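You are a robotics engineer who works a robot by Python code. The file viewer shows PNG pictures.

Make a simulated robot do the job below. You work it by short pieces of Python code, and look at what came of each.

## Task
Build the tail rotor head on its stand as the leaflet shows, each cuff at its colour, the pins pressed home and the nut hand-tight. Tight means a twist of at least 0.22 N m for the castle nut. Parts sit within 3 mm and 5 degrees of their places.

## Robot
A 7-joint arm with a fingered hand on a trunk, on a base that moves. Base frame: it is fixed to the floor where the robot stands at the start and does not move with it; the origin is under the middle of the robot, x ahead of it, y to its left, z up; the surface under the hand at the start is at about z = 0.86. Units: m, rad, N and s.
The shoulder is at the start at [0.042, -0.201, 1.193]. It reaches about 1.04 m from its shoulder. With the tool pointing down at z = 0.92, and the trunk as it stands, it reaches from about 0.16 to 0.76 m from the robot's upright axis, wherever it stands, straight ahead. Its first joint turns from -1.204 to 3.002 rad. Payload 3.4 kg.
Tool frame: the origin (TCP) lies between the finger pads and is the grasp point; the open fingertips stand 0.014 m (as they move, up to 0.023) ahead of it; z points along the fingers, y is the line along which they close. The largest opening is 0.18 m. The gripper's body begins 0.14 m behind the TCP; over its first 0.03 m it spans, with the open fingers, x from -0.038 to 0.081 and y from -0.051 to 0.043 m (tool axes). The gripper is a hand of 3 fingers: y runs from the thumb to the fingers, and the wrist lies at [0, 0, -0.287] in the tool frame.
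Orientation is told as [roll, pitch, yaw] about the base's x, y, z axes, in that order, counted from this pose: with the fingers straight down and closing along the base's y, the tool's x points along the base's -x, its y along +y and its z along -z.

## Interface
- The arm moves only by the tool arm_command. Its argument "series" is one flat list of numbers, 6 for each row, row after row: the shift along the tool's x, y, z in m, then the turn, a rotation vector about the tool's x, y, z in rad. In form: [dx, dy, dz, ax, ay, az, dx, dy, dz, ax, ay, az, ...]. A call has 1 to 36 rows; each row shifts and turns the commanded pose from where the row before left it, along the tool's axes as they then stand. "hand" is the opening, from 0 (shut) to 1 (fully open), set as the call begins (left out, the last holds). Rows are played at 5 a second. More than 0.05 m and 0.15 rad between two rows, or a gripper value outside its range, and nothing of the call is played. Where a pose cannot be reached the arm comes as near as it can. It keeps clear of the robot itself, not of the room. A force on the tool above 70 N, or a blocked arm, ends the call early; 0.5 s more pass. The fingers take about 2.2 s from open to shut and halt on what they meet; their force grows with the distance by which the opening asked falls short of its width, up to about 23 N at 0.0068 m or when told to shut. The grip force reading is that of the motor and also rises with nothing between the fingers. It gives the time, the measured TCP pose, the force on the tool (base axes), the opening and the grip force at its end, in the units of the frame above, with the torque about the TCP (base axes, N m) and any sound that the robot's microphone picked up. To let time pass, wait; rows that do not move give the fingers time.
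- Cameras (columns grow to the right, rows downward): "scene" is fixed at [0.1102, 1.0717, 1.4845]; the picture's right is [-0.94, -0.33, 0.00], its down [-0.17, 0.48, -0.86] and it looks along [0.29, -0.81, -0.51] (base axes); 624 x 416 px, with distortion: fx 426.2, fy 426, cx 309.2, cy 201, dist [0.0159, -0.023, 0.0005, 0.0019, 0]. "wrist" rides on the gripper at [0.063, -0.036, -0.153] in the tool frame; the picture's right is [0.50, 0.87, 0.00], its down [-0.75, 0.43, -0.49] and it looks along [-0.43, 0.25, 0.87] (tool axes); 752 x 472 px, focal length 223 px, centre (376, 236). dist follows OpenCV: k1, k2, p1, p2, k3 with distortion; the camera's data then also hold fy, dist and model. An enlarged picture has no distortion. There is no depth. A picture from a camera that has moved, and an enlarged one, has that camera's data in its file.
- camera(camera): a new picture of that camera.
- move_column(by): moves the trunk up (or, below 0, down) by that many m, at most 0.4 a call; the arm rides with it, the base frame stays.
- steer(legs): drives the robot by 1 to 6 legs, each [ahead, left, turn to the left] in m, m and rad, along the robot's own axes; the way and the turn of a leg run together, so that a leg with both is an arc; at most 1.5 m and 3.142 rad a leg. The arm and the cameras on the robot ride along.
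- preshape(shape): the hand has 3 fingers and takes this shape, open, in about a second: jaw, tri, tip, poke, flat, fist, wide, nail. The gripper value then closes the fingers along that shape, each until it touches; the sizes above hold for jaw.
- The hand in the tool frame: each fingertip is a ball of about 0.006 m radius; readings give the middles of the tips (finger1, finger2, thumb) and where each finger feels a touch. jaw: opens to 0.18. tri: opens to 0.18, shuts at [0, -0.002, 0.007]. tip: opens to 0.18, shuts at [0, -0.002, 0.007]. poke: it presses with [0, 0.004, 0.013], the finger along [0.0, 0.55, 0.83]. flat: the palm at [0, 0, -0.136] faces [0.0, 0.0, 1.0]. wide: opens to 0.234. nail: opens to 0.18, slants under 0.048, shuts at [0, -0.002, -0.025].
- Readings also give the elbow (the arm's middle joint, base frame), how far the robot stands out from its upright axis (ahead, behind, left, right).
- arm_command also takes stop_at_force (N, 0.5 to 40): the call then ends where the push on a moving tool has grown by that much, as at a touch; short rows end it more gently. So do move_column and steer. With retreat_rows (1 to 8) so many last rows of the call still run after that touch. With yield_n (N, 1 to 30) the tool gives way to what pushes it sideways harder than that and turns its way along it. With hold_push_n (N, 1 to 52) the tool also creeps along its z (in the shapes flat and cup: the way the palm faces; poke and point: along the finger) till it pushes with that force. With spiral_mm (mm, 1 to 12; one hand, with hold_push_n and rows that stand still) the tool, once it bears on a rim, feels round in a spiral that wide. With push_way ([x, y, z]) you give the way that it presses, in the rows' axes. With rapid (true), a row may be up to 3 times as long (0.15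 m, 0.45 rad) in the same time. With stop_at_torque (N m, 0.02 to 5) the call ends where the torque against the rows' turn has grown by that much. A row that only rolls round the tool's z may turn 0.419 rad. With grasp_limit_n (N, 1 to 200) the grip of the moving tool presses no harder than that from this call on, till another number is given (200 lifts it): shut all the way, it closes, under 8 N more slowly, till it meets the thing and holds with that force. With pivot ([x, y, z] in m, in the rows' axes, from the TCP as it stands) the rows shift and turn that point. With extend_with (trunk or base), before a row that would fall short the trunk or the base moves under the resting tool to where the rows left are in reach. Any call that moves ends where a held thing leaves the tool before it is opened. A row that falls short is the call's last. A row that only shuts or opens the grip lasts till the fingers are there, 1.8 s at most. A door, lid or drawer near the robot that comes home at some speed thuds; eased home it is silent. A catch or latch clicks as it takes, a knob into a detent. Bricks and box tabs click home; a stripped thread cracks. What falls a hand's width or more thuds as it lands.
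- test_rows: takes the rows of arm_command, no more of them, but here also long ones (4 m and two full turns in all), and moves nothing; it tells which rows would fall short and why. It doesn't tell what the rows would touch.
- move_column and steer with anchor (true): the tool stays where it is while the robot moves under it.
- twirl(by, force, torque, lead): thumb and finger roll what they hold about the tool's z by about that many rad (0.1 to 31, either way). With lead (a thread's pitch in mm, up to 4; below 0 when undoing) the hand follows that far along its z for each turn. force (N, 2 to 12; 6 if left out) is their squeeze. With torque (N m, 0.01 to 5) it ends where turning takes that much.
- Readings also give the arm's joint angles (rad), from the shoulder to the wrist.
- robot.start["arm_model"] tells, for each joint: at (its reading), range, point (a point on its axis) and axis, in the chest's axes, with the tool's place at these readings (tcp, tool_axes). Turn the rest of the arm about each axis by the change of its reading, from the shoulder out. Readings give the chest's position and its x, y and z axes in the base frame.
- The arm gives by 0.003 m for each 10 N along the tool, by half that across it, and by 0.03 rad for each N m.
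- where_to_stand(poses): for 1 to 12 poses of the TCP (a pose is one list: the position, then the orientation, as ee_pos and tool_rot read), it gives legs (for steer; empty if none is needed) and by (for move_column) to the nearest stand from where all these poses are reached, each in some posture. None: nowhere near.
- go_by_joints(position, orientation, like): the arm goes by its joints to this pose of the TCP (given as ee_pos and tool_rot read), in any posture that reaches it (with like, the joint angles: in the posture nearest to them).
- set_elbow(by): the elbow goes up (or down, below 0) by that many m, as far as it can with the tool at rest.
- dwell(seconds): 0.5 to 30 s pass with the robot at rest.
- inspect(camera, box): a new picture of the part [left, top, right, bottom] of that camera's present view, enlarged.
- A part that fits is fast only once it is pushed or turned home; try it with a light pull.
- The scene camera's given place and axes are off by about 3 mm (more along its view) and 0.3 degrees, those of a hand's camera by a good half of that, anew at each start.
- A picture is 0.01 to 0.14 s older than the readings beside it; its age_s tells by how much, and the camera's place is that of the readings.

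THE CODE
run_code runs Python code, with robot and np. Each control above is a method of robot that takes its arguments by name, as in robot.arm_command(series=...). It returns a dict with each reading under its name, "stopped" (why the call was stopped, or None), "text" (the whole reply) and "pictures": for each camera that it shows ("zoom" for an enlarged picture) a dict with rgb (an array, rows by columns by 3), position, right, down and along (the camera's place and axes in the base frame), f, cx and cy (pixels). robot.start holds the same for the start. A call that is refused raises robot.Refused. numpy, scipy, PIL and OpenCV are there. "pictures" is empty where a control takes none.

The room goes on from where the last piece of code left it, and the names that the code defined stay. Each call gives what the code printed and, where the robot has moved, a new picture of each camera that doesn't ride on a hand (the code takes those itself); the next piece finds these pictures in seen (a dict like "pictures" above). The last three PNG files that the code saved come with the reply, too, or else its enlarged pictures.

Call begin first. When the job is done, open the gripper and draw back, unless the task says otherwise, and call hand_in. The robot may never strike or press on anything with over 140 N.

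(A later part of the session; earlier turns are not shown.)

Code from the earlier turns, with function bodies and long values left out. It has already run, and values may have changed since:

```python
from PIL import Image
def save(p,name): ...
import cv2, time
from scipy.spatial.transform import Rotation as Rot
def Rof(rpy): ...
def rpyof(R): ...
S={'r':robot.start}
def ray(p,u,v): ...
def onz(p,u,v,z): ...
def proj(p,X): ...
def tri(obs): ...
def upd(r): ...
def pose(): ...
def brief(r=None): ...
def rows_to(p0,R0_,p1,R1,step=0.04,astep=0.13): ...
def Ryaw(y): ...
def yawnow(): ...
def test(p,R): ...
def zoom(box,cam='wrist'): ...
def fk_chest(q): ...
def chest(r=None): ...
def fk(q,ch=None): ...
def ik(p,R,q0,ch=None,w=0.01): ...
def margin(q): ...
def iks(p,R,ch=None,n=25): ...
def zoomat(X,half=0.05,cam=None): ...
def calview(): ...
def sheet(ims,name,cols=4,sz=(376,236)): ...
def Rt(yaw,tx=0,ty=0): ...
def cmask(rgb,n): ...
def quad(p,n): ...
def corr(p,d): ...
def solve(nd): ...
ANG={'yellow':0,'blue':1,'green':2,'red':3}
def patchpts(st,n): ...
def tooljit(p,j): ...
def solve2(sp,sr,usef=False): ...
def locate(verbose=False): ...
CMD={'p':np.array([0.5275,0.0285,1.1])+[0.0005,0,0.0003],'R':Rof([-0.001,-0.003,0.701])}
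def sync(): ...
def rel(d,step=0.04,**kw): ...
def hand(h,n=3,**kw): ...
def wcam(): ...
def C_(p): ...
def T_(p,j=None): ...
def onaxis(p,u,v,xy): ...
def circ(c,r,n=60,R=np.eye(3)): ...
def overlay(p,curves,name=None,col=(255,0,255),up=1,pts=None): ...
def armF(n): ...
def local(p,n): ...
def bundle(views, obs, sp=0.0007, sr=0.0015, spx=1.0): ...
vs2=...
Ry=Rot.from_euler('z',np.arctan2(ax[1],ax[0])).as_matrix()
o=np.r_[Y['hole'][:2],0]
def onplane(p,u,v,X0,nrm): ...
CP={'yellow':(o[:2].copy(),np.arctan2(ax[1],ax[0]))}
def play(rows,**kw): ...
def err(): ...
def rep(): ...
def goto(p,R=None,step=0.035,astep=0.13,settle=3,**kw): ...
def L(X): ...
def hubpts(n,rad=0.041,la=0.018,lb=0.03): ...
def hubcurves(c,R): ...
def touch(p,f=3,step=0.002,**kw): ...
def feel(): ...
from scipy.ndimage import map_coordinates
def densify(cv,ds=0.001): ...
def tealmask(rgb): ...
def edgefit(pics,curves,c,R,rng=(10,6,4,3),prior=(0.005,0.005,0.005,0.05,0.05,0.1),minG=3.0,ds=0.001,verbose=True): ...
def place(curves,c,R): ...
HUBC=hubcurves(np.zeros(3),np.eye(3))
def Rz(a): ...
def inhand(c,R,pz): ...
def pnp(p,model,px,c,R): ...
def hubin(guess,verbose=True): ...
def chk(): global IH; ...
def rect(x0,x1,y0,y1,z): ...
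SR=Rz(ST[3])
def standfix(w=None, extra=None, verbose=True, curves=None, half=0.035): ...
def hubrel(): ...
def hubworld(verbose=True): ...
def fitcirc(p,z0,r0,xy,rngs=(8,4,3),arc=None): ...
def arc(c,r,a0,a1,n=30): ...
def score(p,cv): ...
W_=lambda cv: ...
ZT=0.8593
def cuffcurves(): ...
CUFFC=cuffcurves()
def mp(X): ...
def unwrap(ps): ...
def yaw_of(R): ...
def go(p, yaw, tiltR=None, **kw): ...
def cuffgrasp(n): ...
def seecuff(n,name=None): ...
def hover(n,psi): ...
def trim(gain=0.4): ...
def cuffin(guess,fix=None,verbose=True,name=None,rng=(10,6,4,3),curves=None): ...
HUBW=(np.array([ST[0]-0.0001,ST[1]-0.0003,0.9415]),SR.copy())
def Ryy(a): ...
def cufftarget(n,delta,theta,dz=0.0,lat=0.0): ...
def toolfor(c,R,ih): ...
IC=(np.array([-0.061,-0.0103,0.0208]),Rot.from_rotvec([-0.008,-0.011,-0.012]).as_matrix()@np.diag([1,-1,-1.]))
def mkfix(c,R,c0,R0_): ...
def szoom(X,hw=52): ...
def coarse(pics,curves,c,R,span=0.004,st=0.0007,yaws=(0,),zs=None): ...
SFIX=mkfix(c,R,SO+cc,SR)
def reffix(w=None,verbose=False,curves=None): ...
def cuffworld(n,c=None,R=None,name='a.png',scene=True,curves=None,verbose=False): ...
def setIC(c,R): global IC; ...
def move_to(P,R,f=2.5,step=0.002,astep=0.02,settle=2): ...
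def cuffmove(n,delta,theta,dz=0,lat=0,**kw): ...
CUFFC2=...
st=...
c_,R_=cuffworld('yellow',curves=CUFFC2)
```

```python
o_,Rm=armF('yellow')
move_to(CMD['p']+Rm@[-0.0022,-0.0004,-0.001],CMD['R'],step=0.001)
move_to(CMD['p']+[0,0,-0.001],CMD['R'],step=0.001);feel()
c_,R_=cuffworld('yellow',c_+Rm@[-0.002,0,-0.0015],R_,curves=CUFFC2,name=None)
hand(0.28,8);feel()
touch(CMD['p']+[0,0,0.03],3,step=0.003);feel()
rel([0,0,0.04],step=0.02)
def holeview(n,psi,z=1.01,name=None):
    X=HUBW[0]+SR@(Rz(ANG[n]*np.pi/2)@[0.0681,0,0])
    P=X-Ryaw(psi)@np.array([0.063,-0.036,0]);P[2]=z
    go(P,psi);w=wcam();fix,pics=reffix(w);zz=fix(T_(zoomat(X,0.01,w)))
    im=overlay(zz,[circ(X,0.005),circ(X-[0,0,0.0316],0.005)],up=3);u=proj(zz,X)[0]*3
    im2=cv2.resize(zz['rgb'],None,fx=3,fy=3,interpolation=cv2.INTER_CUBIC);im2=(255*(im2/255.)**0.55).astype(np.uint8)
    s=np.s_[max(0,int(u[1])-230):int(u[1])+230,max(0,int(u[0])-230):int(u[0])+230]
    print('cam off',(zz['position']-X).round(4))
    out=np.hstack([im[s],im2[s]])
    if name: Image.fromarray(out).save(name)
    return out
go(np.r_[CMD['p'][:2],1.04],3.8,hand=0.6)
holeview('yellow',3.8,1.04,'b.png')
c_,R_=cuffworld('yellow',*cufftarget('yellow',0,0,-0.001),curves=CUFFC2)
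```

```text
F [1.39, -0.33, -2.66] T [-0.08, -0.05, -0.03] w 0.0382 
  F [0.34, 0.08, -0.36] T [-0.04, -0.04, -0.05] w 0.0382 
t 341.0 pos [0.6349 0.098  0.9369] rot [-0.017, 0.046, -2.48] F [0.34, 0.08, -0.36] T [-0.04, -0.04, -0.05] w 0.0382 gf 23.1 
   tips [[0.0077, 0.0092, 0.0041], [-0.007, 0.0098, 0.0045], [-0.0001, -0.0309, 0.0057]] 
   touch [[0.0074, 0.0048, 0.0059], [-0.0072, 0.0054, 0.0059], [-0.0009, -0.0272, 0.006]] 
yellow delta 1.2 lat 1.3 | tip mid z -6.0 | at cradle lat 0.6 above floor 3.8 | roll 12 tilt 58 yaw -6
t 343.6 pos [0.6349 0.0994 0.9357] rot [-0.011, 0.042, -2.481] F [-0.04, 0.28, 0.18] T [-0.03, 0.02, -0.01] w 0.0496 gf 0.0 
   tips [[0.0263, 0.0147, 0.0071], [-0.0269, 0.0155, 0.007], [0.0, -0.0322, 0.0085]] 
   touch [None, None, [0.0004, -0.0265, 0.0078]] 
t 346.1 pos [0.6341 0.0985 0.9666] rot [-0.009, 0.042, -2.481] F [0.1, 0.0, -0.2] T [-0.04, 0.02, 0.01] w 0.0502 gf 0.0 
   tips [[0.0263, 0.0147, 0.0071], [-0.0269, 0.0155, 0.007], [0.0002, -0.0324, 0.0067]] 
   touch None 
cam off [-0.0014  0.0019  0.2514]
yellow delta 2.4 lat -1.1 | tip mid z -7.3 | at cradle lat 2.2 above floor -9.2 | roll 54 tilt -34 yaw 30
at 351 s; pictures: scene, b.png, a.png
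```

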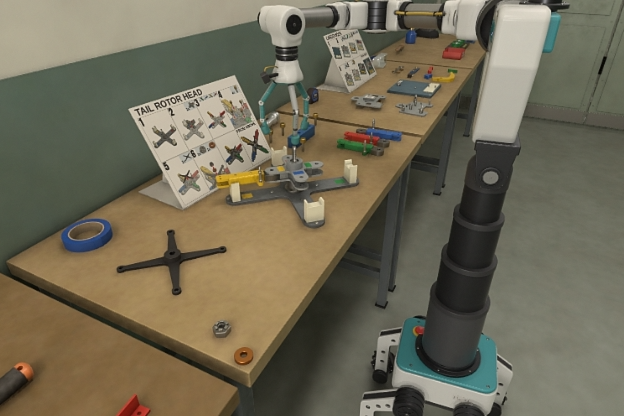

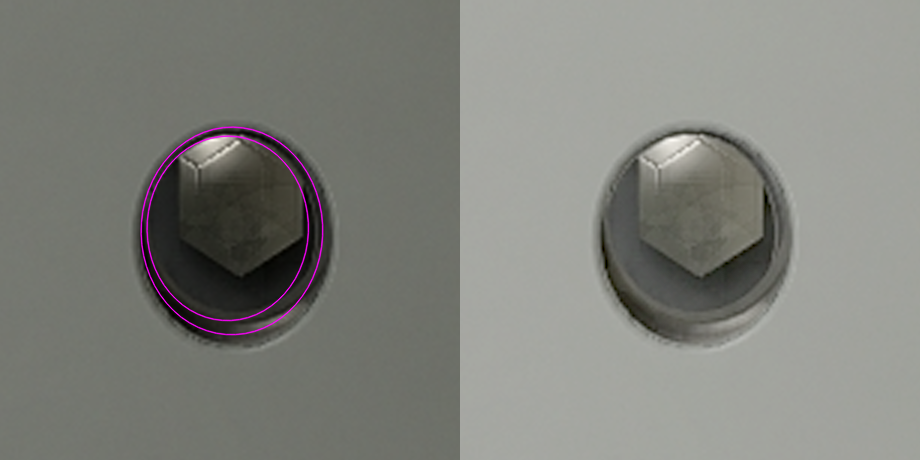

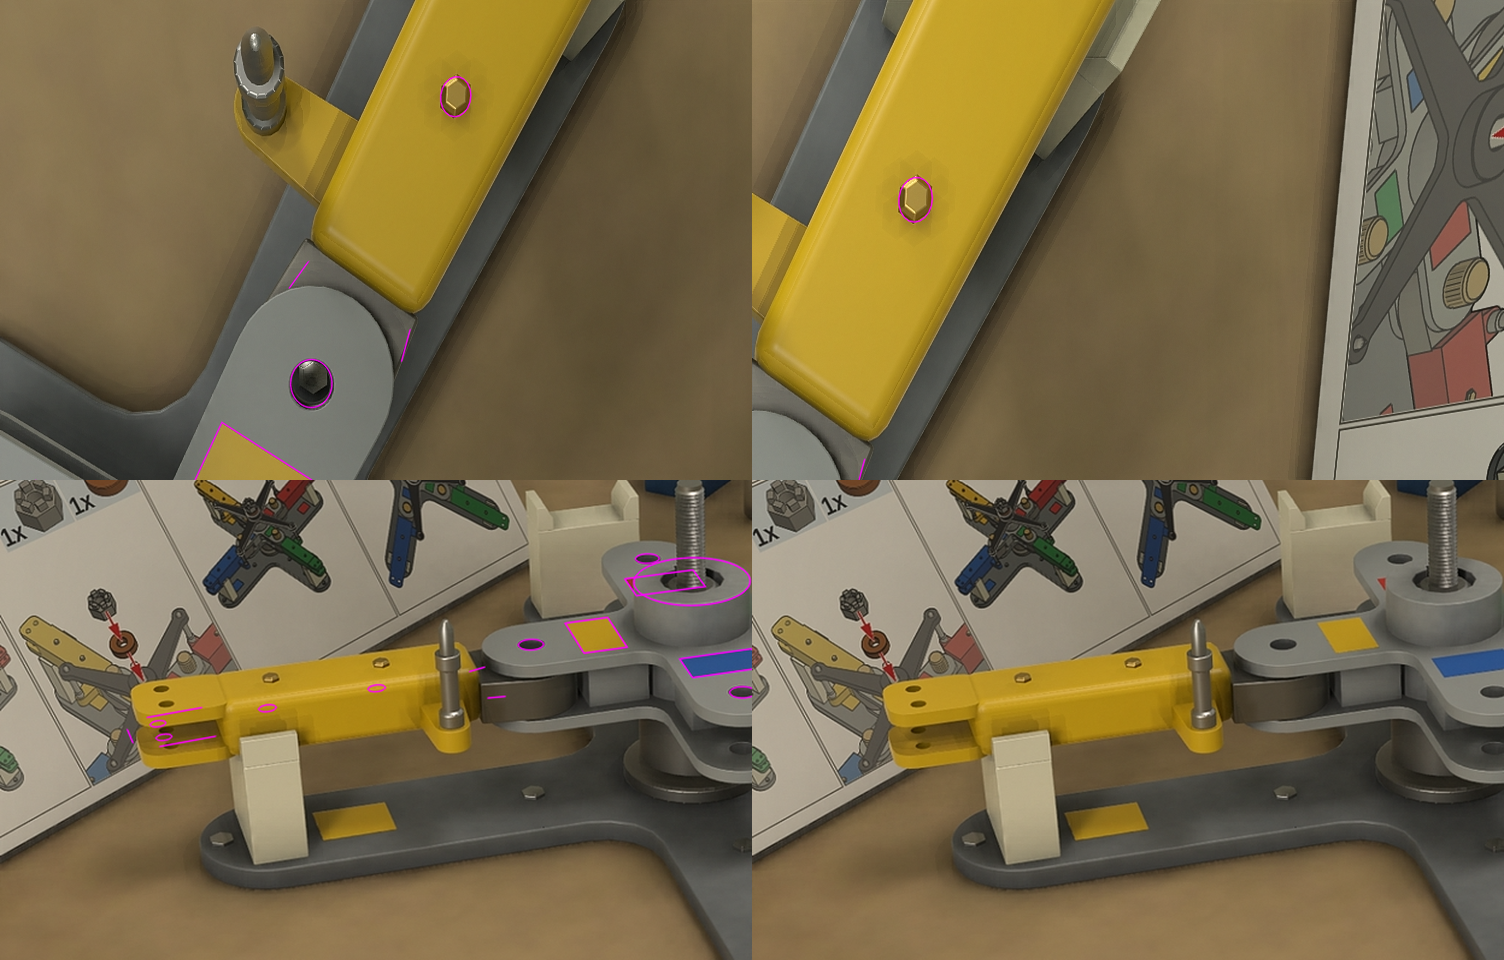

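```python
XG=0.063
def seecuff(n,name=None):
    xy,a=CP[n];c=np.r_[xy,ZT-0.001];R=Rz(a)
    z=T_(zoomat(c+R@[0.07,0,0.02],0.08))
    c,R=coarse(z,CUFFC,c,R,span=0.004,yaws=(-0.015,0,0.015),zs=[0])
    c,R=edgefit(z,CUFFC,c,R,rng=(8,6,4,3),prior=(0.005,0.005,0.001,0.001,0.001,0.05),verbose=False)
    if name: overlay(z,place(CUFFC,c,R),name)
    a2=a+Rot.from_matrix(R@Rz(a).T).as_rotvec()[2]
    print(n,c,round(a2,4));return np.r_[c[:2],a2]
def approach_cuff(n,wrap=0):
    g=cuffgrasp(n);psi=CP[n][1]+np.pi+wrap
    go([g[0],g[1],1.04],psi,hand=0.38);trim();E=[]
    for z_ in (0.98,0.96,0.94):
        go([g[0],g[1],z_],psi,hand=0.38);E.append(seecuff(n,'a.png'));trim(0.3)
    E=np.mean(E,0);CP[n]=(E[:2],E[2]);g=cuffgrasp(n);psi=CP[n][1]+np.pi+wrap
    go([g[0],g[1],0.925],psi,step=0.01);trim(0.25);go([g[0],g[1],0.922],psi,step=0.01)
    r=touch([g[0],g[1],ZT+0.0205],2.5,step=0.003);hand(0.38,2);feel()
    save(zoomat(np.r_[g,0.88],0.07),'b.png')
approach_cuff('green')
```

```text
green [ 0.3459 -0.326   0.8584] -0.1306
green [ 0.346  -0.3256  0.8571] -0.1311
green [ 0.3468 -0.3257  0.8583] -0.1314
t 365.2 pos [ 0.409  -0.342   0.8804] rot [-0.001, 0.006, 3.008] F [-0.1, 0.36, 0.12] T [0.01, 0.01, -0.01] w 0.0682 gf 0.1 
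   tips [[0.0348, 0.0211, 0.0073], [-0.0354, 0.0202, 0.0065], [-0.0005, -0.0409, 0.0077]] 
   touch None
at 365 s; pictures: scene, a.png, b.png
```

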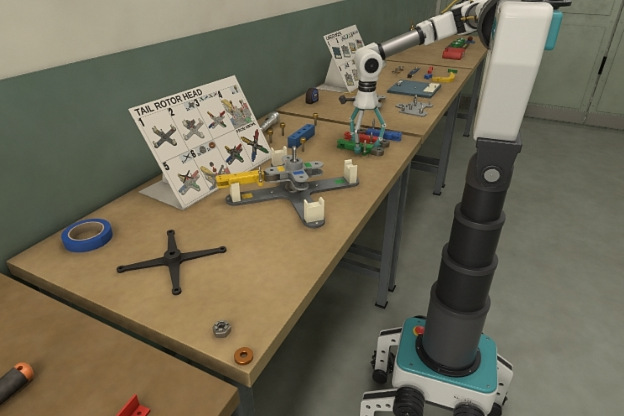

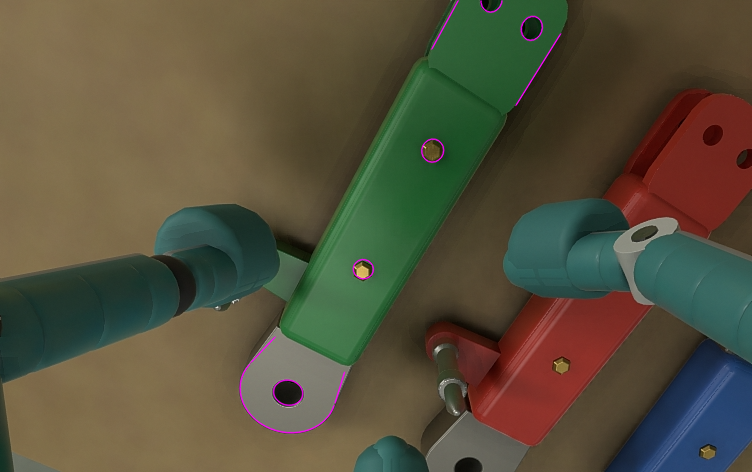

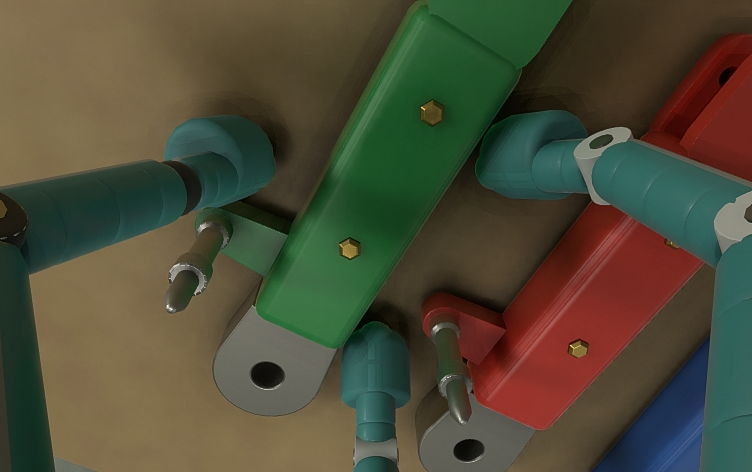

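```python
IC0=(np.array([-0.0625,-0.0095,0.021]),Rot.from_rotvec([-0.01,-0.01,-0.008]).as_matrix()@np.diag([1,-1,-1.]))
def grip_cuff():
    global IC
    hand(0.29,3);hand(0.25,3);hand(0.0,7);feel()
    touch(CMD['p']+[0,0,0.012],8,step=0.003);hand(0,3);feel()
    E=[]
    for k in range(2):
        rel([0,0,0.025],step=0.008);ih,c_,R_=cuffin(IC0,name='b.png');E.append(ih)
    IC=(np.mean([e[0] for e in E],0),Rot.from_matrix([e[1] for e in E]).mean().as_matrix());feel()
def carry_cuff(n,psi):
    Pt,Rt_=toolfor(*cufftarget(n,0.046,0.08),IC)
    goto([CMD['p'][0],CMD['p'][1],1.045],step=0.012)
    go([Pt[0],Pt[1],1.045],psi,step=0.012,astep=0.07);rep();trim()
    goto([Pt[0],Pt[1],Pt[2]+0.035],Rt_,step=0.008);trim(0.3)
    move_to(Pt+[0,0,0.012],Rt_,step=0.004);feel()
grip_cuff()
if S['r']['grip_width']>0.03 and S['r'].get('mean force')[2]<-2.5:
    carry_cuff('green',0.658)
    c_,R_=cuffworld('green',scene=False,name=None);c_,R_=cuffworld('green',c_,R_)
```

```text
t 370.9 pos [ 0.4079 -0.3411  0.8805] rot [-0.001, 0.006, 3.008] F [-0.36, -0.53, 0.2] T [-0.03, 0.0, 0.05] w 0.0358 gf 23.6 
   tips [[0.0081, 0.0081, 0.0028], [-0.0016, 0.0094, 0.0048], [0.0002, -0.03, 0.0067]] 
   touch [[0.0076, 0.0055, 0.0041], [-0.0016, 0.005, 0.0052], [0.0002, -0.0273, 0.0053]] 
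t 373.0 pos [ 0.4086 -0.3421  0.8919] rot [0.0, 0.006, 3.008] F [-0.11, -0.11, -3.7] T [-0.03, 0.04, 0.0] w 0.0368 gf 23.5 
   tips [[0.009, 0.0063, 0.003], [-0.0027, 0.0076, 0.003], [-0.0005, -0.0313, 0.0066]] 
   touch [[0.0081, 0.0034, 0.0043], [-0.0019, 0.0037, 0.0061], [-0.0002, -0.0279, 0.0058]] 
edgefit n 185 inl 128 med 0.38 dx [  0.1  -1.3   1.  -45.8  29.1  16.1]
in hand [-61.7  -9.5  18.4] [-59. -33. -54.] world [ 0.3476 -0.3262  0.8998] [-0.0582  0.029  -0.0804]
edgefit n 184 inl 129 med 0.51 dx [ -0.1  -1.2  -0.2 -29.6  22.8  15.6]
in hand [-59.1  -9.9  18.2] [-42. -29. -54.] world [ 0.35   -0.3241  0.9245] [-0.0415  0.0242 -0.0804]
t 377.0 pos [ 0.4072 -0.3417  0.9431] rot [0.0, 0.006, 3.008] F [-0.58, 0.06, -3.49] T [-0.08, 0.0, 0.0] w 0.0364 gf 22.6 
   tips [[0.0086, 0.0062, 0.0045], [-0.0023, 0.0077, 0.0039], [-0.0005, -0.0313, 0.0066]] 
   touch [[0.0081, 0.0036, 0.0049], [-0.0017, 0.0049, 0.0064], [0.0005, -0.0283, 0.0066]] 
388.3 [-0.1  0.2  2.3  4.2 -0.5  8. ] [0.0135, 0.0543, 1.3377] [0.0083, -0.0043, 1.0] [0.0117, 0.0589, 0.002] [1.422, 0.846, -1.396, 2.129, -1.628, 1.676, 2.176]
  F [0.0, 0.12, -3.39] T [0.07, 0.06, 0.02] w 0.0364 
t 393.3 pos [ 0.3838 -0.0653  0.955 ] rot [-0.057, 0.109, 0.605] F [0.0, 0.12, -3.39] T [0.07, 0.06, 0.02] w 0.0364 gf 22.8 
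   tips [[0.0086, 0.0062, 0.0045], [-0.0023, 0.0077, 0.0039], [-0.0005, -0.0313, 0.0066]] 
   touch [[0.0089, 0.0041, 0.0051], [-0.0028, 0.0044, 0.006], [-0.0001, -0.0283, 0.0062]] 
green delta 42.6 lat -2.2 | tip mid z +12.3 | at cradle lat -1.9 above floor 21.1 | roll 21 tilt 74 yaw 6
green delta 43.0 lat -2.0 | tip mid z +12.7 | at cradle lat -1.5 above floor 21.4 | roll 49 tilt 73 yaw 10
at 393 s; pictures: scene, b.png, a.png
```

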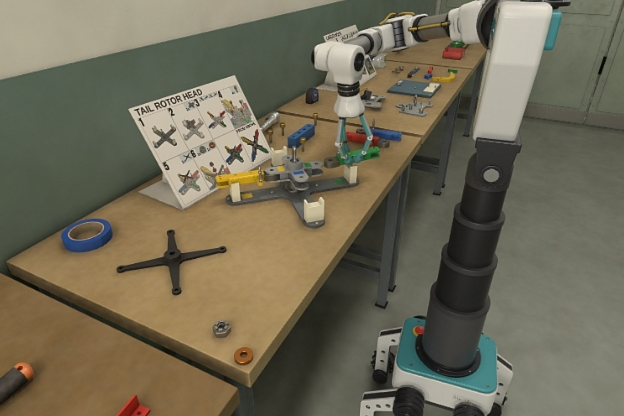

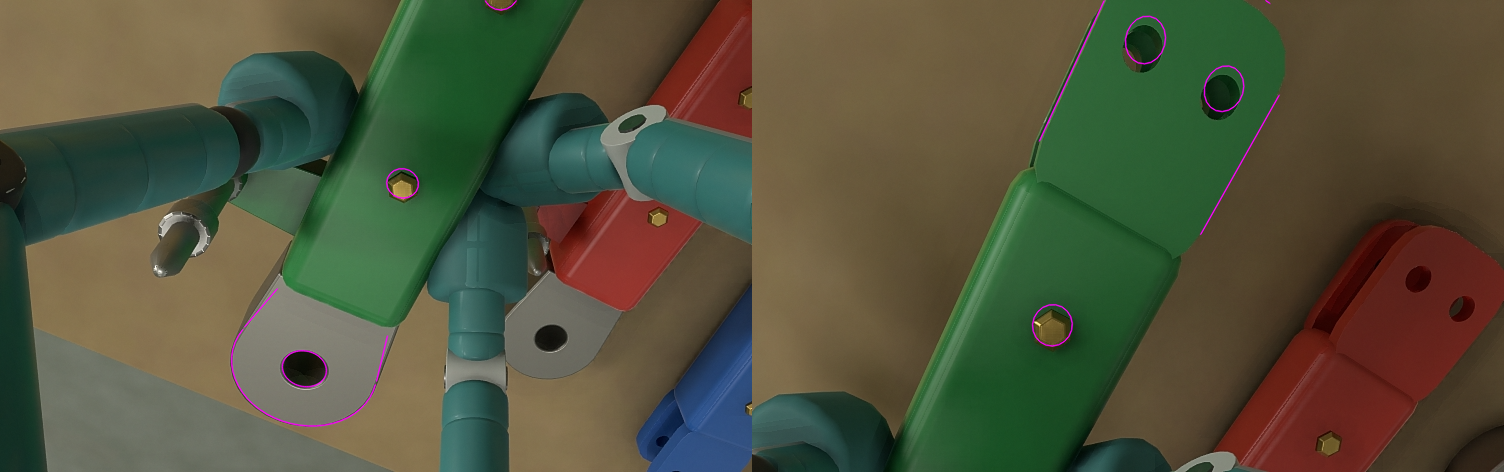

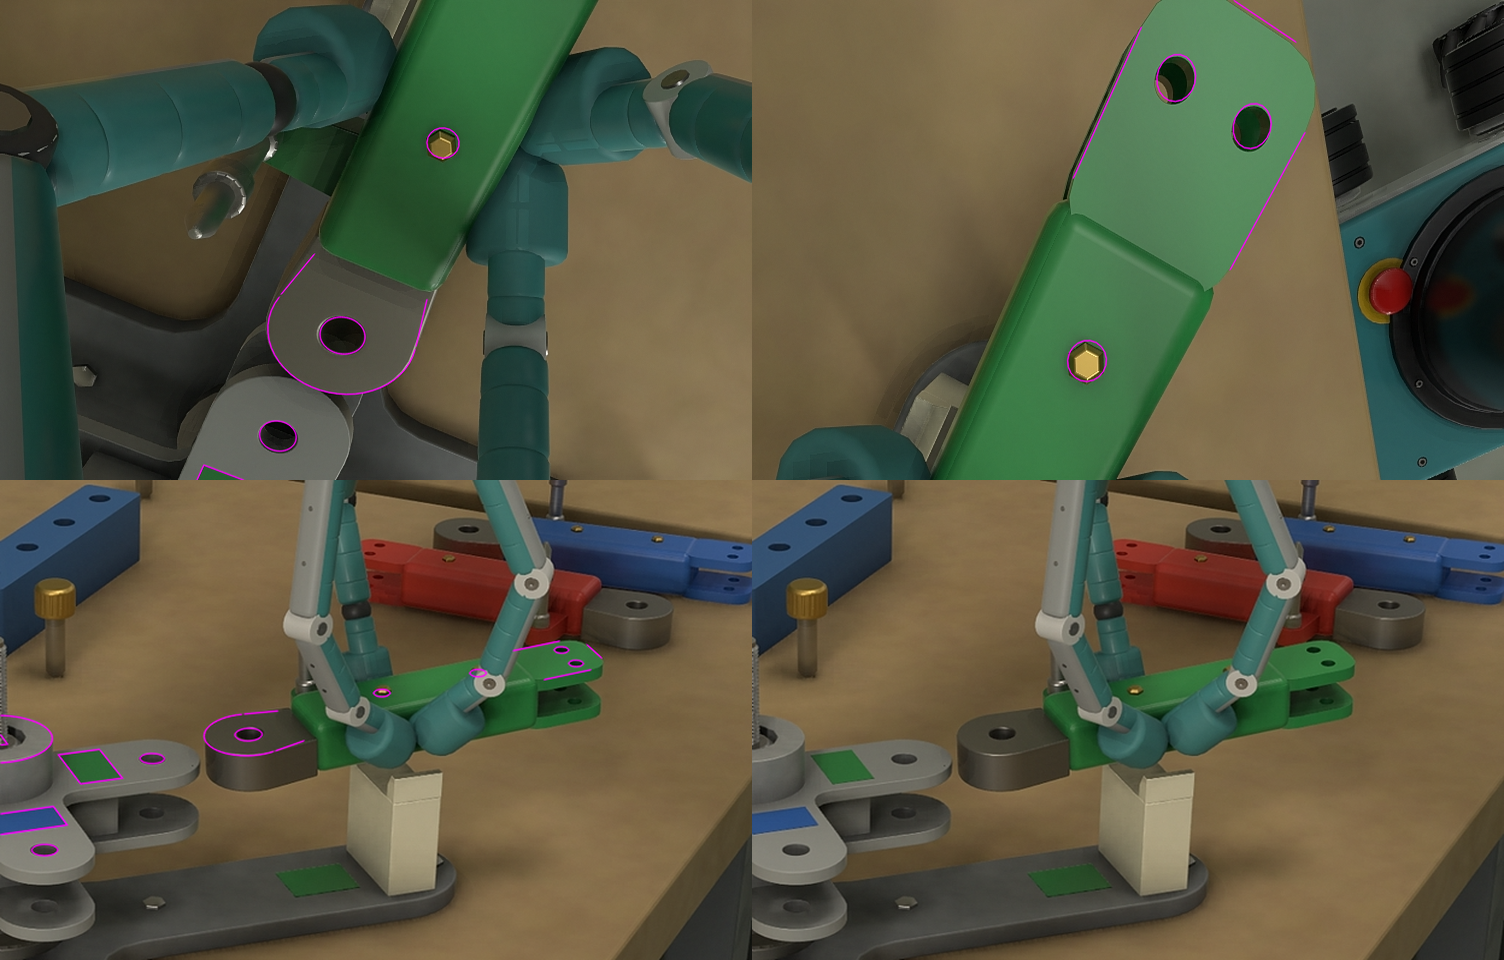

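```python
def cylsil(p,c,R,xy,r,z0,z1):
    cam=R.T@(p['position']-c);d=cam[:2]-np.array(xy);d/=np.linalg.norm(d);t=np.array([-d[1],d[0]])
    return [np.array([[*(np.array(xy)+s*r*t),z0],[*(np.array(xy)+s*r*t),z1]]) for s in(-1,1)]
LP=(0.0401,0.0358)
def linkcurves(p,c,R):
    return cylsil(p,c,R,LP,0.0035,0.017,0.034)+cylsil(p,c,R,LP,0.0047,0.038,0.044)+cylsil(p,c,R,LP,0.003,0.047,0.052)
ims=[]
cY=o+[0,0,0.8583]
for p in vs2[1:]:
    im=overlay(p,place(linkcurves(p,cY,Ry)+[circ([*LP,0.0448],0.0047),circ([*LP,0.059],0.0005)],cY,Ry),up=4);u=(proj(p,cY+Ry@[*LP,0.035])[0]*4).astype(int)
    ims.append(im[u[1]-300:u[1]+300,u[0]-200:u[0]+200])
Image.fromarray(np.hstack(ims)).save('a.png')
```

```text
at 393 s; pictures: a.png
```

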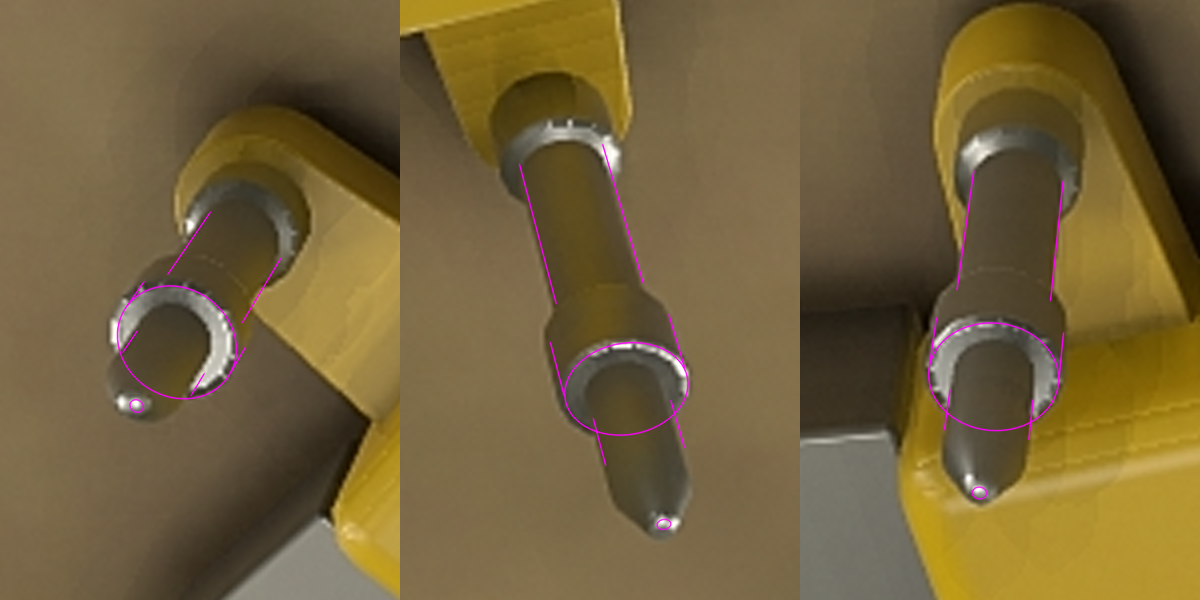

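```python
def edgefit(pics,curves,c,R,rng=(10,6,4,3),prior=(0.005,0.005,0.005,0.05,0.05,0.1),minG=3.0,ds=0.001,verbose=True,extra=None):
    if isinstance(pics,dict): pics=[pics]
    PP=[]
    for p in pics:
        D=[densify(np.array(cv,float),ds) for cv in list(curves)+(extra(p,c,R) if extra else [])];PP.append((np.vstack([d[0] for d in D]),np.vstack([d[1] for d in D])))
    ims=[cv2.GaussianBlur(p['rgb'].astype(np.float32),(0,0),0.8) for p in pics];ms=[tealmask(p['rgb']) for p in pics]
    x=np.zeros(6);prior=np.array(prior)
    def tf(x,Q): return c+x[:3]+Q@(Rot.from_rotvec(x[3:]).as_matrix()@R).T
    for rg in rng:
        M=[]
        for p,im,m,(P,Tn) in zip(pics,ims,ms,PP):
            U=proj(p,tf(x,P));U2=proj(p,tf(x,P+Tn*1e-4));t=U2-U;t/=np.linalg.norm(t,axis=1)[:,None];nn=np.stack([-t[:,1],t[:,0]],1)
            Hh,W=m.shape;ok=(U[:,0]>rg+2)&(U[:,0]<W-rg-3)&(U[:,1]>rg+2)&(U[:,1]<Hh-rg-3)
            ok[ok]&=~m[U[ok,1].round().astype(int),U[ok,0].round().astype(int)]
            if not ok.any(): continue
            s=np.arange(-rg-1,rg+1.01,0.5);G=U[ok,None]+s[None,:,None]*nn[ok,None]
            pr=np.stack([map_coordinates(im[...,k],[G[...,1],G[...,0]],order=1) for k in range(3)],-1)
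            g=np.linalg.norm(pr[:,2:]-pr[:,:-2],axis=-1);s2=s[1:-1]
            gw=g*np.exp(-0.5*(s2/(rg*1.0))**2)
            k=np.clip(gw.argmax(1),1,len(s2)-2);ii=np.arange(len(k));a,b,d=g[ii,k-1],g[ii,k],g[ii,k+1]
            off=s2[k]+0.5*np.clip(0.5*(a-d)/(a-2*b+d-1e-6),-1,1)
            good=(b>minG)&(b>=a)&(b>=d);idx=np.where(ok)[0][good]
            if len(idx): M.append((p,P[idx],U[idx]+off[good,None]*nn[idx],nn[idx]))
        def f(x): return np.concatenate([((proj(p,tf(x,Q))-E)*nn).sum(1) for p,Q,E,nn in M])
        fs=max(0.6,rg/5)
        for it in range(4):
            r0=f(x);wt=1/np.sqrt(1+(r0/fs)**2)
            J=np.stack([(f(x+e*1e-6)-r0)/1e-6 for e in np.eye(6)],1)
            A=np.vstack([J*wt[:,None],np.diag(1/prior)]);b=-np.r_[r0*wt,x/prior];x=x+np.linalg.lstsq(A,b,rcond=None)[0]
    res=f(x)
    if verbose: print('edgefit n',len(res),'inl',int((abs(res)<1).sum()),'med',np.median(abs(res)).round(2),'dx',(x*1000).round(1))
    return c+x[:3],Rot.from_rotvec(x[3:]).as_matrix()@R
def linkcurves(p,c,R):
    return cylsil(p,c,R,LP,0.0036,0.017,0.034)+cylsil(p,c,R,LP,0.005,0.038,0.044)+cylsil(p,c,R,LP,0.0031,0.047,0.052)+[circ([*LP,0.0446],0.005,30)]
def cuffreport(n,c,R):
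    o_,Rm=armF(n);cl=Rm.T@(c-o_);Rl=Rm.T@R;rv=Rot.from_matrix(Rl).as_rotvec()
    tip=cl+Rl@[-0.0185,0,0.0095];cr=cl+Rl@[0.179-cl[0],0,0.001]
    print(n,'delta %.1f lat %.1f | tip mid z %+.1f | at cradle lat %.1f above floor %.1f | roll %.0f tilt %.0f yaw %.0f'%((cl[0]-0.0681)*1e3,cl[1]*1e3,(tip[2]-0.9257)*1e3,cr[1]*1e3,(cr[2]-0.9148)*1e3,rv[0]*1e3,-rv[1]*1e3,rv[2]*1e3))
def cuffworld(n,c=None,R=None,name='a.png',scene=True,curves=None,verbose=False,ang=0.02,pz=0.003,span=0.0028):
    curves=curves or CUFFC
    if c is None: c=CMD['p']+CMD['R']@IC[0];R=CMD['R']@IC[1]
    w=wcam();fix,pics=reffix(w,verbose)
    zs=[fix(T_(zoomat(c+R@[0.035,0.005,0.02],0.055,w))),fix(T_(zoomat(c+R@[0.13,0,0.02],0.04,w)))]
    ss=[SFIX(szoom(c+R@[0.06,0,0.01]))]
    c,R=coarse(zs+(ss if scene else []),curves,c,R,span=span,yaws=(-0.012,0,0.012),zs=np.array([-1,-0.5,0,0.5,1])*min(pz,0.002))
    pr=(0.005,0.005,pz,ang,ang,0.05)
    c,R=edgefit(zs+(ss*2 if scene else []),curves,c,R,rng=(10,7,5,4,3,2),prior=pr,verbose=verbose,extra=linkcurves)
    cuffreport(n,c,R)
    if name:
        cv=lambda p:place(curves+linkcurves(p,c,R),c,R)+place(HUBC,*HUBW)
        sheet([overlay(z,cv(z)) for z in zs]+[overlay(ss[0],cv(ss[0])),ss[0]['rgb']],name,2,(752,480))
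    return c,R
c_,R_=cuffworld('green',c_,R_,verbose=True,name=None)
c_,R_=cuffworld('green',c_,R_,verbose=True,scene=False,name=None)
c_,R_=cuffworld('green',c_,R_,verbose=True)
```

```text
edgefit n 1067 inl 671 med 0.69 dx [ 1.1  0.5 -0.7  3.3 -6.  -0.3]
ref shift [-1.7 -0.2  0.7] [ 3.3 -6.  -0.3]
edgefit n 656 inl 517 med 0.39 dx [-0.  -0.1  0.2  8.6  3.8 -2.6]
green delta 43.0 lat -1.9 | tip mid z +12.9 | at cradle lat -1.6 above floor 21.5 | roll 40 tilt 71 yaw 7
edgefit n 1077 inl 673 med 0.7 dx [ 1.1  0.4 -0.7  2.8 -5.6 -0.3]
ref shift [-1.7 -0.3  0.7] [ 2.8 -5.6 -0.3]
edgefit n 221 inl 182 med 0.37 dx [ 0.3  0.5  0.3  6.9 11.9 -1.6]
green delta 42.5 lat -2.1 | tip mid z +12.1 | at cradle lat -1.8 above floor 21.2 | roll 27 tilt 76 yaw 6
edgefit n 1052 inl 654 med 0.72 dx [ 1.1  0.5 -0.7  3.  -5.8 -0.5]
ref shift [-1.7 -0.2  0.7] [ 3.  -5.8 -0.5]
edgefit n 607 inl 505 med 0.36 dx [ -0.3  -0.5   0.7  -7.6 -11.9   1.8]
green delta 43.0 lat -1.9 | tip mid z +12.9 | at cradle lat -1.5 above floor 21.5 | roll 41 tilt 72 yaw 8
at 393 s; pictures: a.png
```

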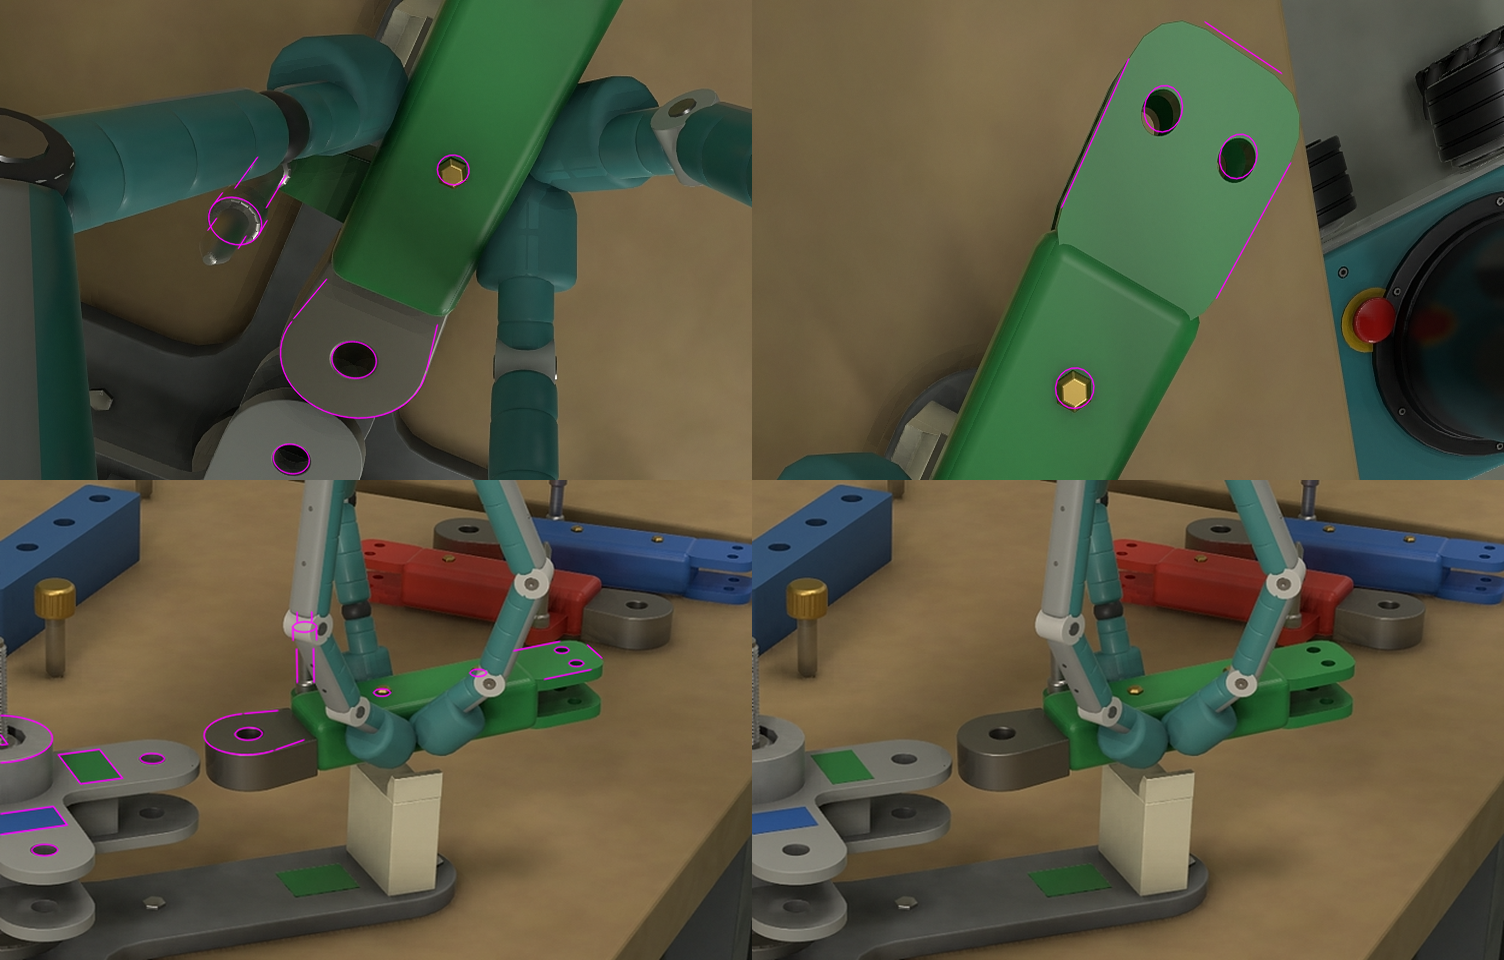

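```python
CUFFC[6]=np.array([[0.1586,-0.006,0.0236],[0.1586,0.006,0.0236]])
CUFFC2=[cv for i,cv in enumerate(CUFFC) if i not in(0,1,7,8)]+[np.array([[0.012,0.01625,0.018],[0.019,0.0146,0.018]]),np.array([[0.012,-0.01625,0.018],[0.019,-0.0146,0.018]])]
setIC(c_,R_)
cuffmove('green',0.0425,0.085,0.008)
cuffmove('green',0.0415,0.085,0.0)
c_,R_=cuffworld('green',scene=False,name=None)
c_,R_=cuffworld('green',c_,R_);feel()
```

```text
F [-0.02, 0.08, -3.62] T [0.05, -0.01, 0.03] w 0.0364 
  F [0.17, 0.08, -3.37] T [0.04, 0.01, 0.0] w 0.0364 
green delta 42.0 lat 0.0 | tip mid z -0.9 | at cradle lat -0.1 above floor 9.4 | roll -10 tilt 90 yaw -2
green delta 42.1 lat 0.3 | tip mid z -0.5 | at cradle lat 0.1 above floor 9.3 | roll -1 tilt 84 yaw -3
t 396.6 pos [ 0.3849 -0.0679  0.9437] rot [-0.019, 0.121, 0.601] F [0.17, 0.08, -3.37] T [0.04, 0.01, 0.0] w 0.0364 gf 23.6 
   tips [[0.0086, 0.0062, 0.0045], [-0.0023, 0.0077, 0.0039], [-0.0005, -0.0313, 0.0066]] 
   touch [[0.009, 0.0037, 0.005], [-0.0029, 0.0045, 0.006], [-0.0001, -0.0287, 0.006]]
at 397 s; pictures: scene, a.png
```

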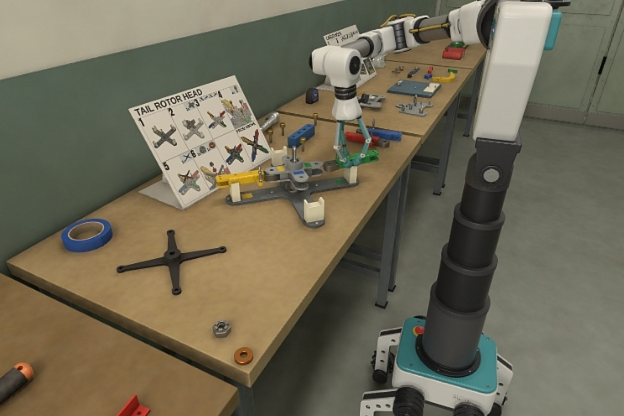

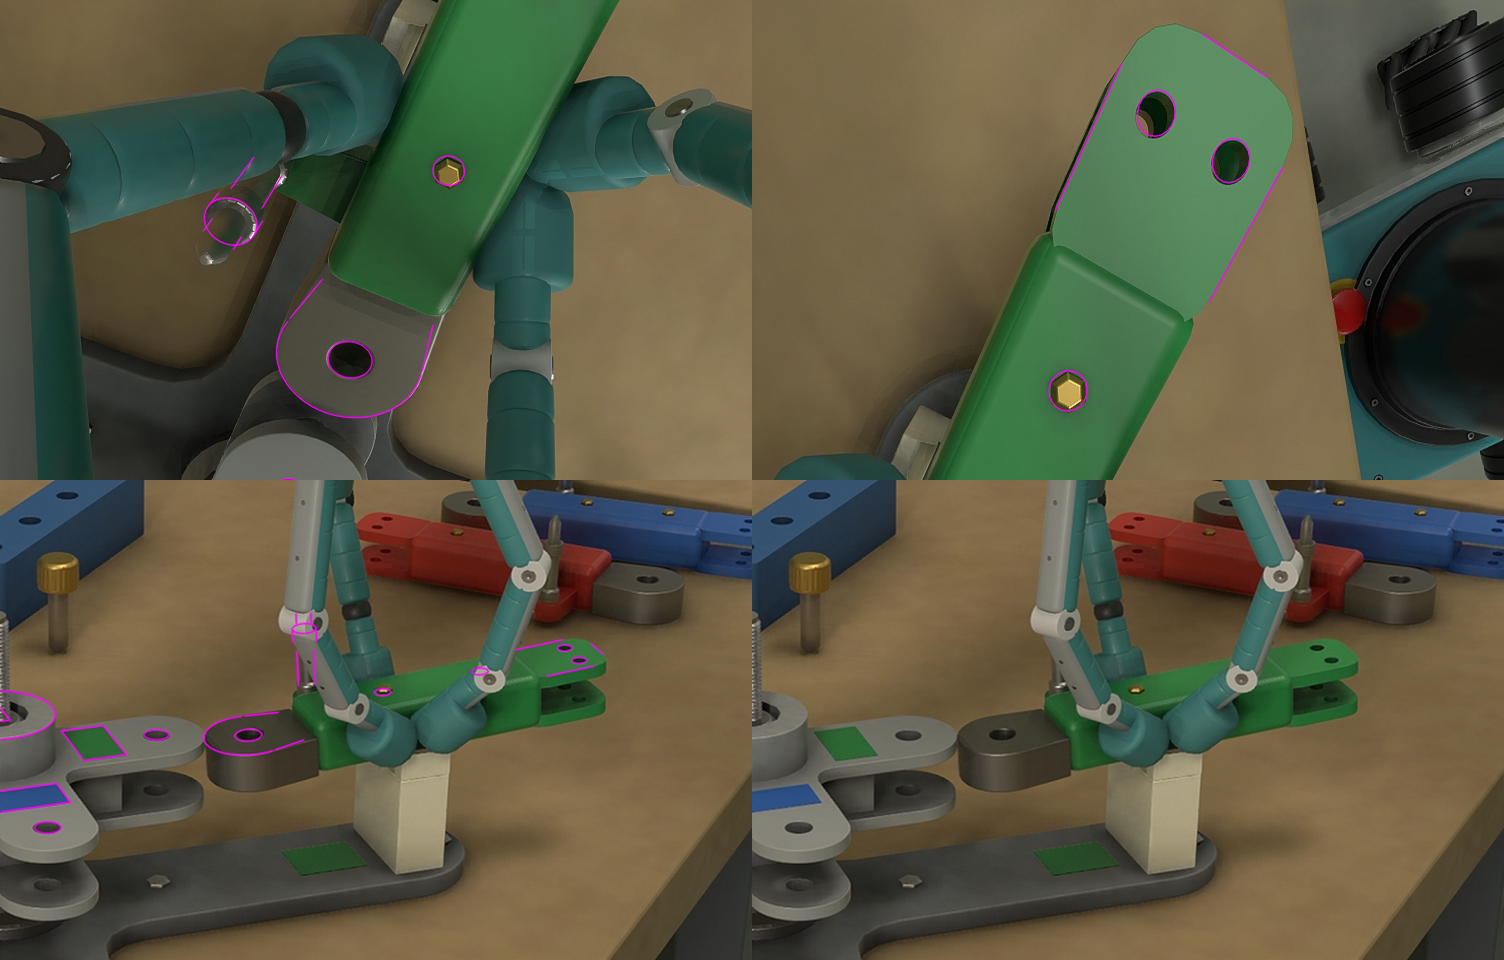

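```python
def slide_in(n):
    for d,th in [(0.028,0.08),(0.018,0.056),(0.010,0.035),(0.002,0.015)]:
        if cuffmove(n,d,th,step=0.0015): return True
    return False
setIC(c_,R_)
st=slide_in('green')
c_,R_=cuffworld('green',curves=CUFFC2,ang=0.01,pz=0.001);feel()
```

```text
STOPPED: stopped in row 5: the force on the tool changed by as much as was asked; the commanded pose now lies on the row's line, as far along as the tool got
  F [0.13, -0.11, -3.51] T [0.06, 0.05, 0.03] w 0.0361 STOP
green delta 38.2 lat 1.3 | tip mid z -3.0 | at cradle lat 1.5 above floor 8.1 | roll 4 tilt 96 yaw 4
t 398.6 pos [ 0.3888 -0.065   0.9437] rot [-0.018, 0.12, 0.599] F [0.13, -0.11, -3.51] T [0.06, 0.05, 0.03] w 0.0361 gf 23.5 
   tips [[0.0086, 0.0062, 0.0045], [-0.0023, 0.0077, 0.0039], [-0.0005, -0.0313, 0.0066]] 
   touch [[0.0086, 0.0032, 0.005], [-0.0029, 0.0038, 0.0063], [0.0, -0.0286, 0.0057]]
at 399 s; pictures: scene, a.png
```

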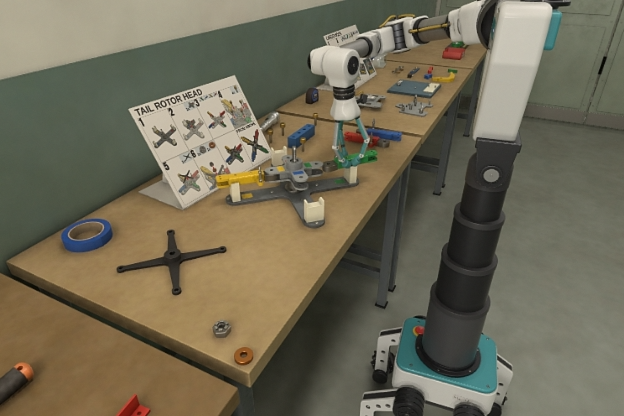

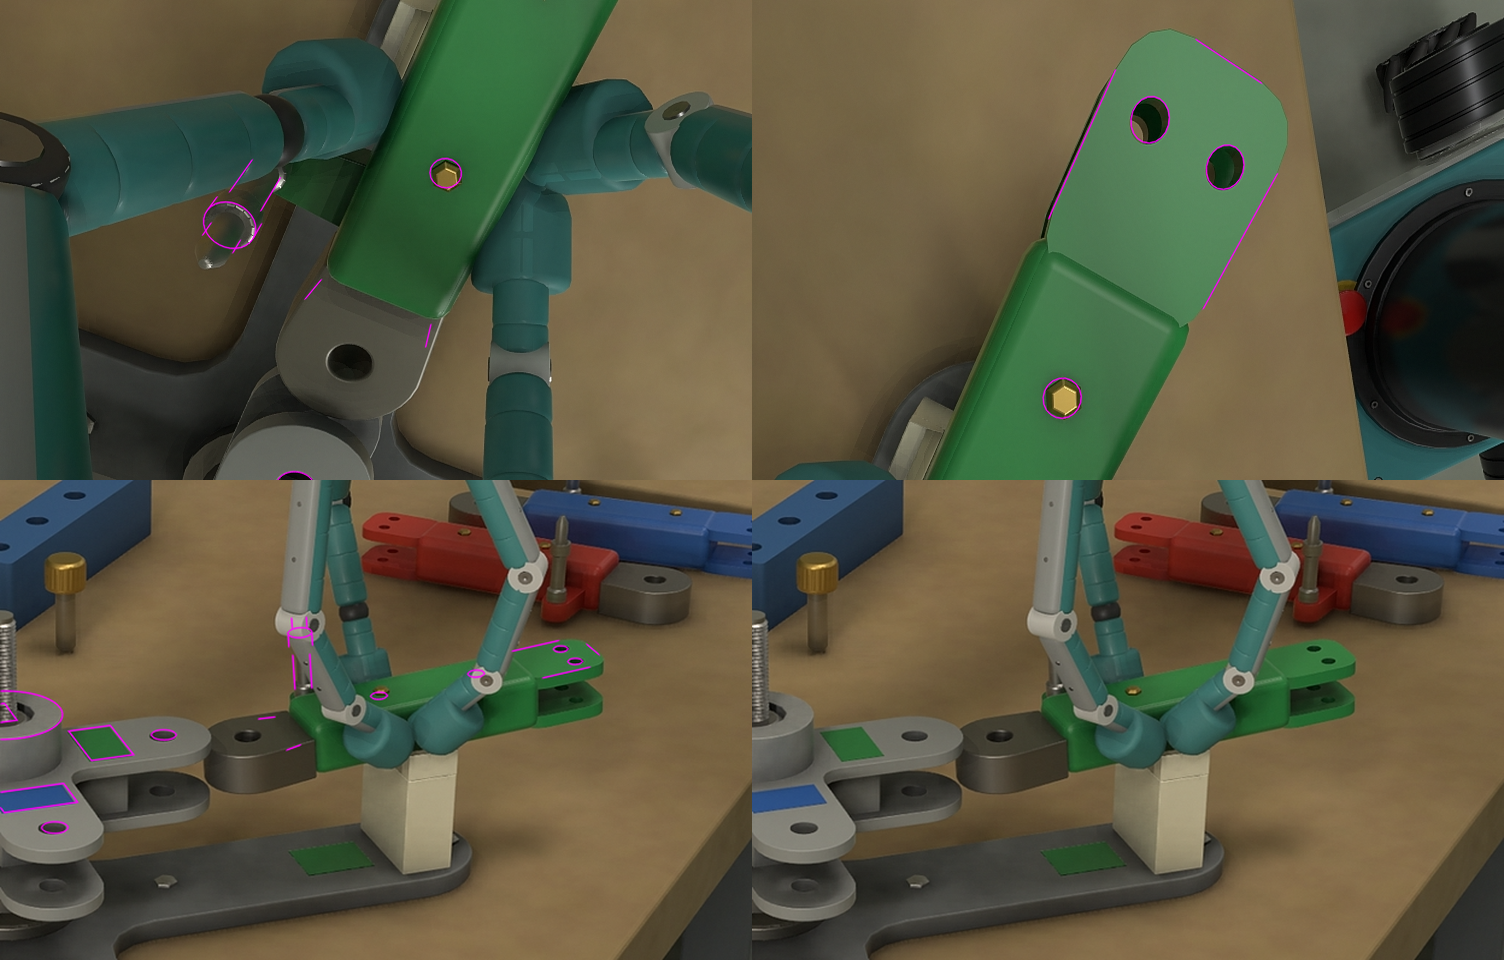

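```python
c_,R_=cuffworld('green',name=None)
o_,Rm=armF('green')
s=SFIX(szoom(o_+Rm@[0.09,0,0.925]))
def platearcs(n,zs):
    o_,Rm=armF(n);return [o_+arc([0.0681,0,z_],0.02,-2,2)@Rm.T for z_ in zs]
im=overlay(s,platearcs('green',[0.9415,0.9359,0.9155,0.9099])+place([arc([0,0,0.018],0.0185,1.35,4.93),arc([0,0,0.001],0.0185,1.35,4.93)],c_,R_),up=5)
im2=cv2.resize(s['rgb'],None,fx=5,fy=5,interpolation=cv2.INTER_CUBIC)
u=(proj(s,o_+Rm@[0.09,0,0.925])[0]*5).astype(int);sl=np.s_[u[1]-300:u[1]+300,u[0]-400:u[0]+400]
Image.fromarray(np.hstack([im[sl],im2[sl]])).save('a.png')
```

```text
green delta 38.5 lat 0.7 | tip mid z -0.4 | at cradle lat 1.3 above floor 9.2 | roll 1 tilt 79 yaw 8
at 399 s; pictures: a.png
```

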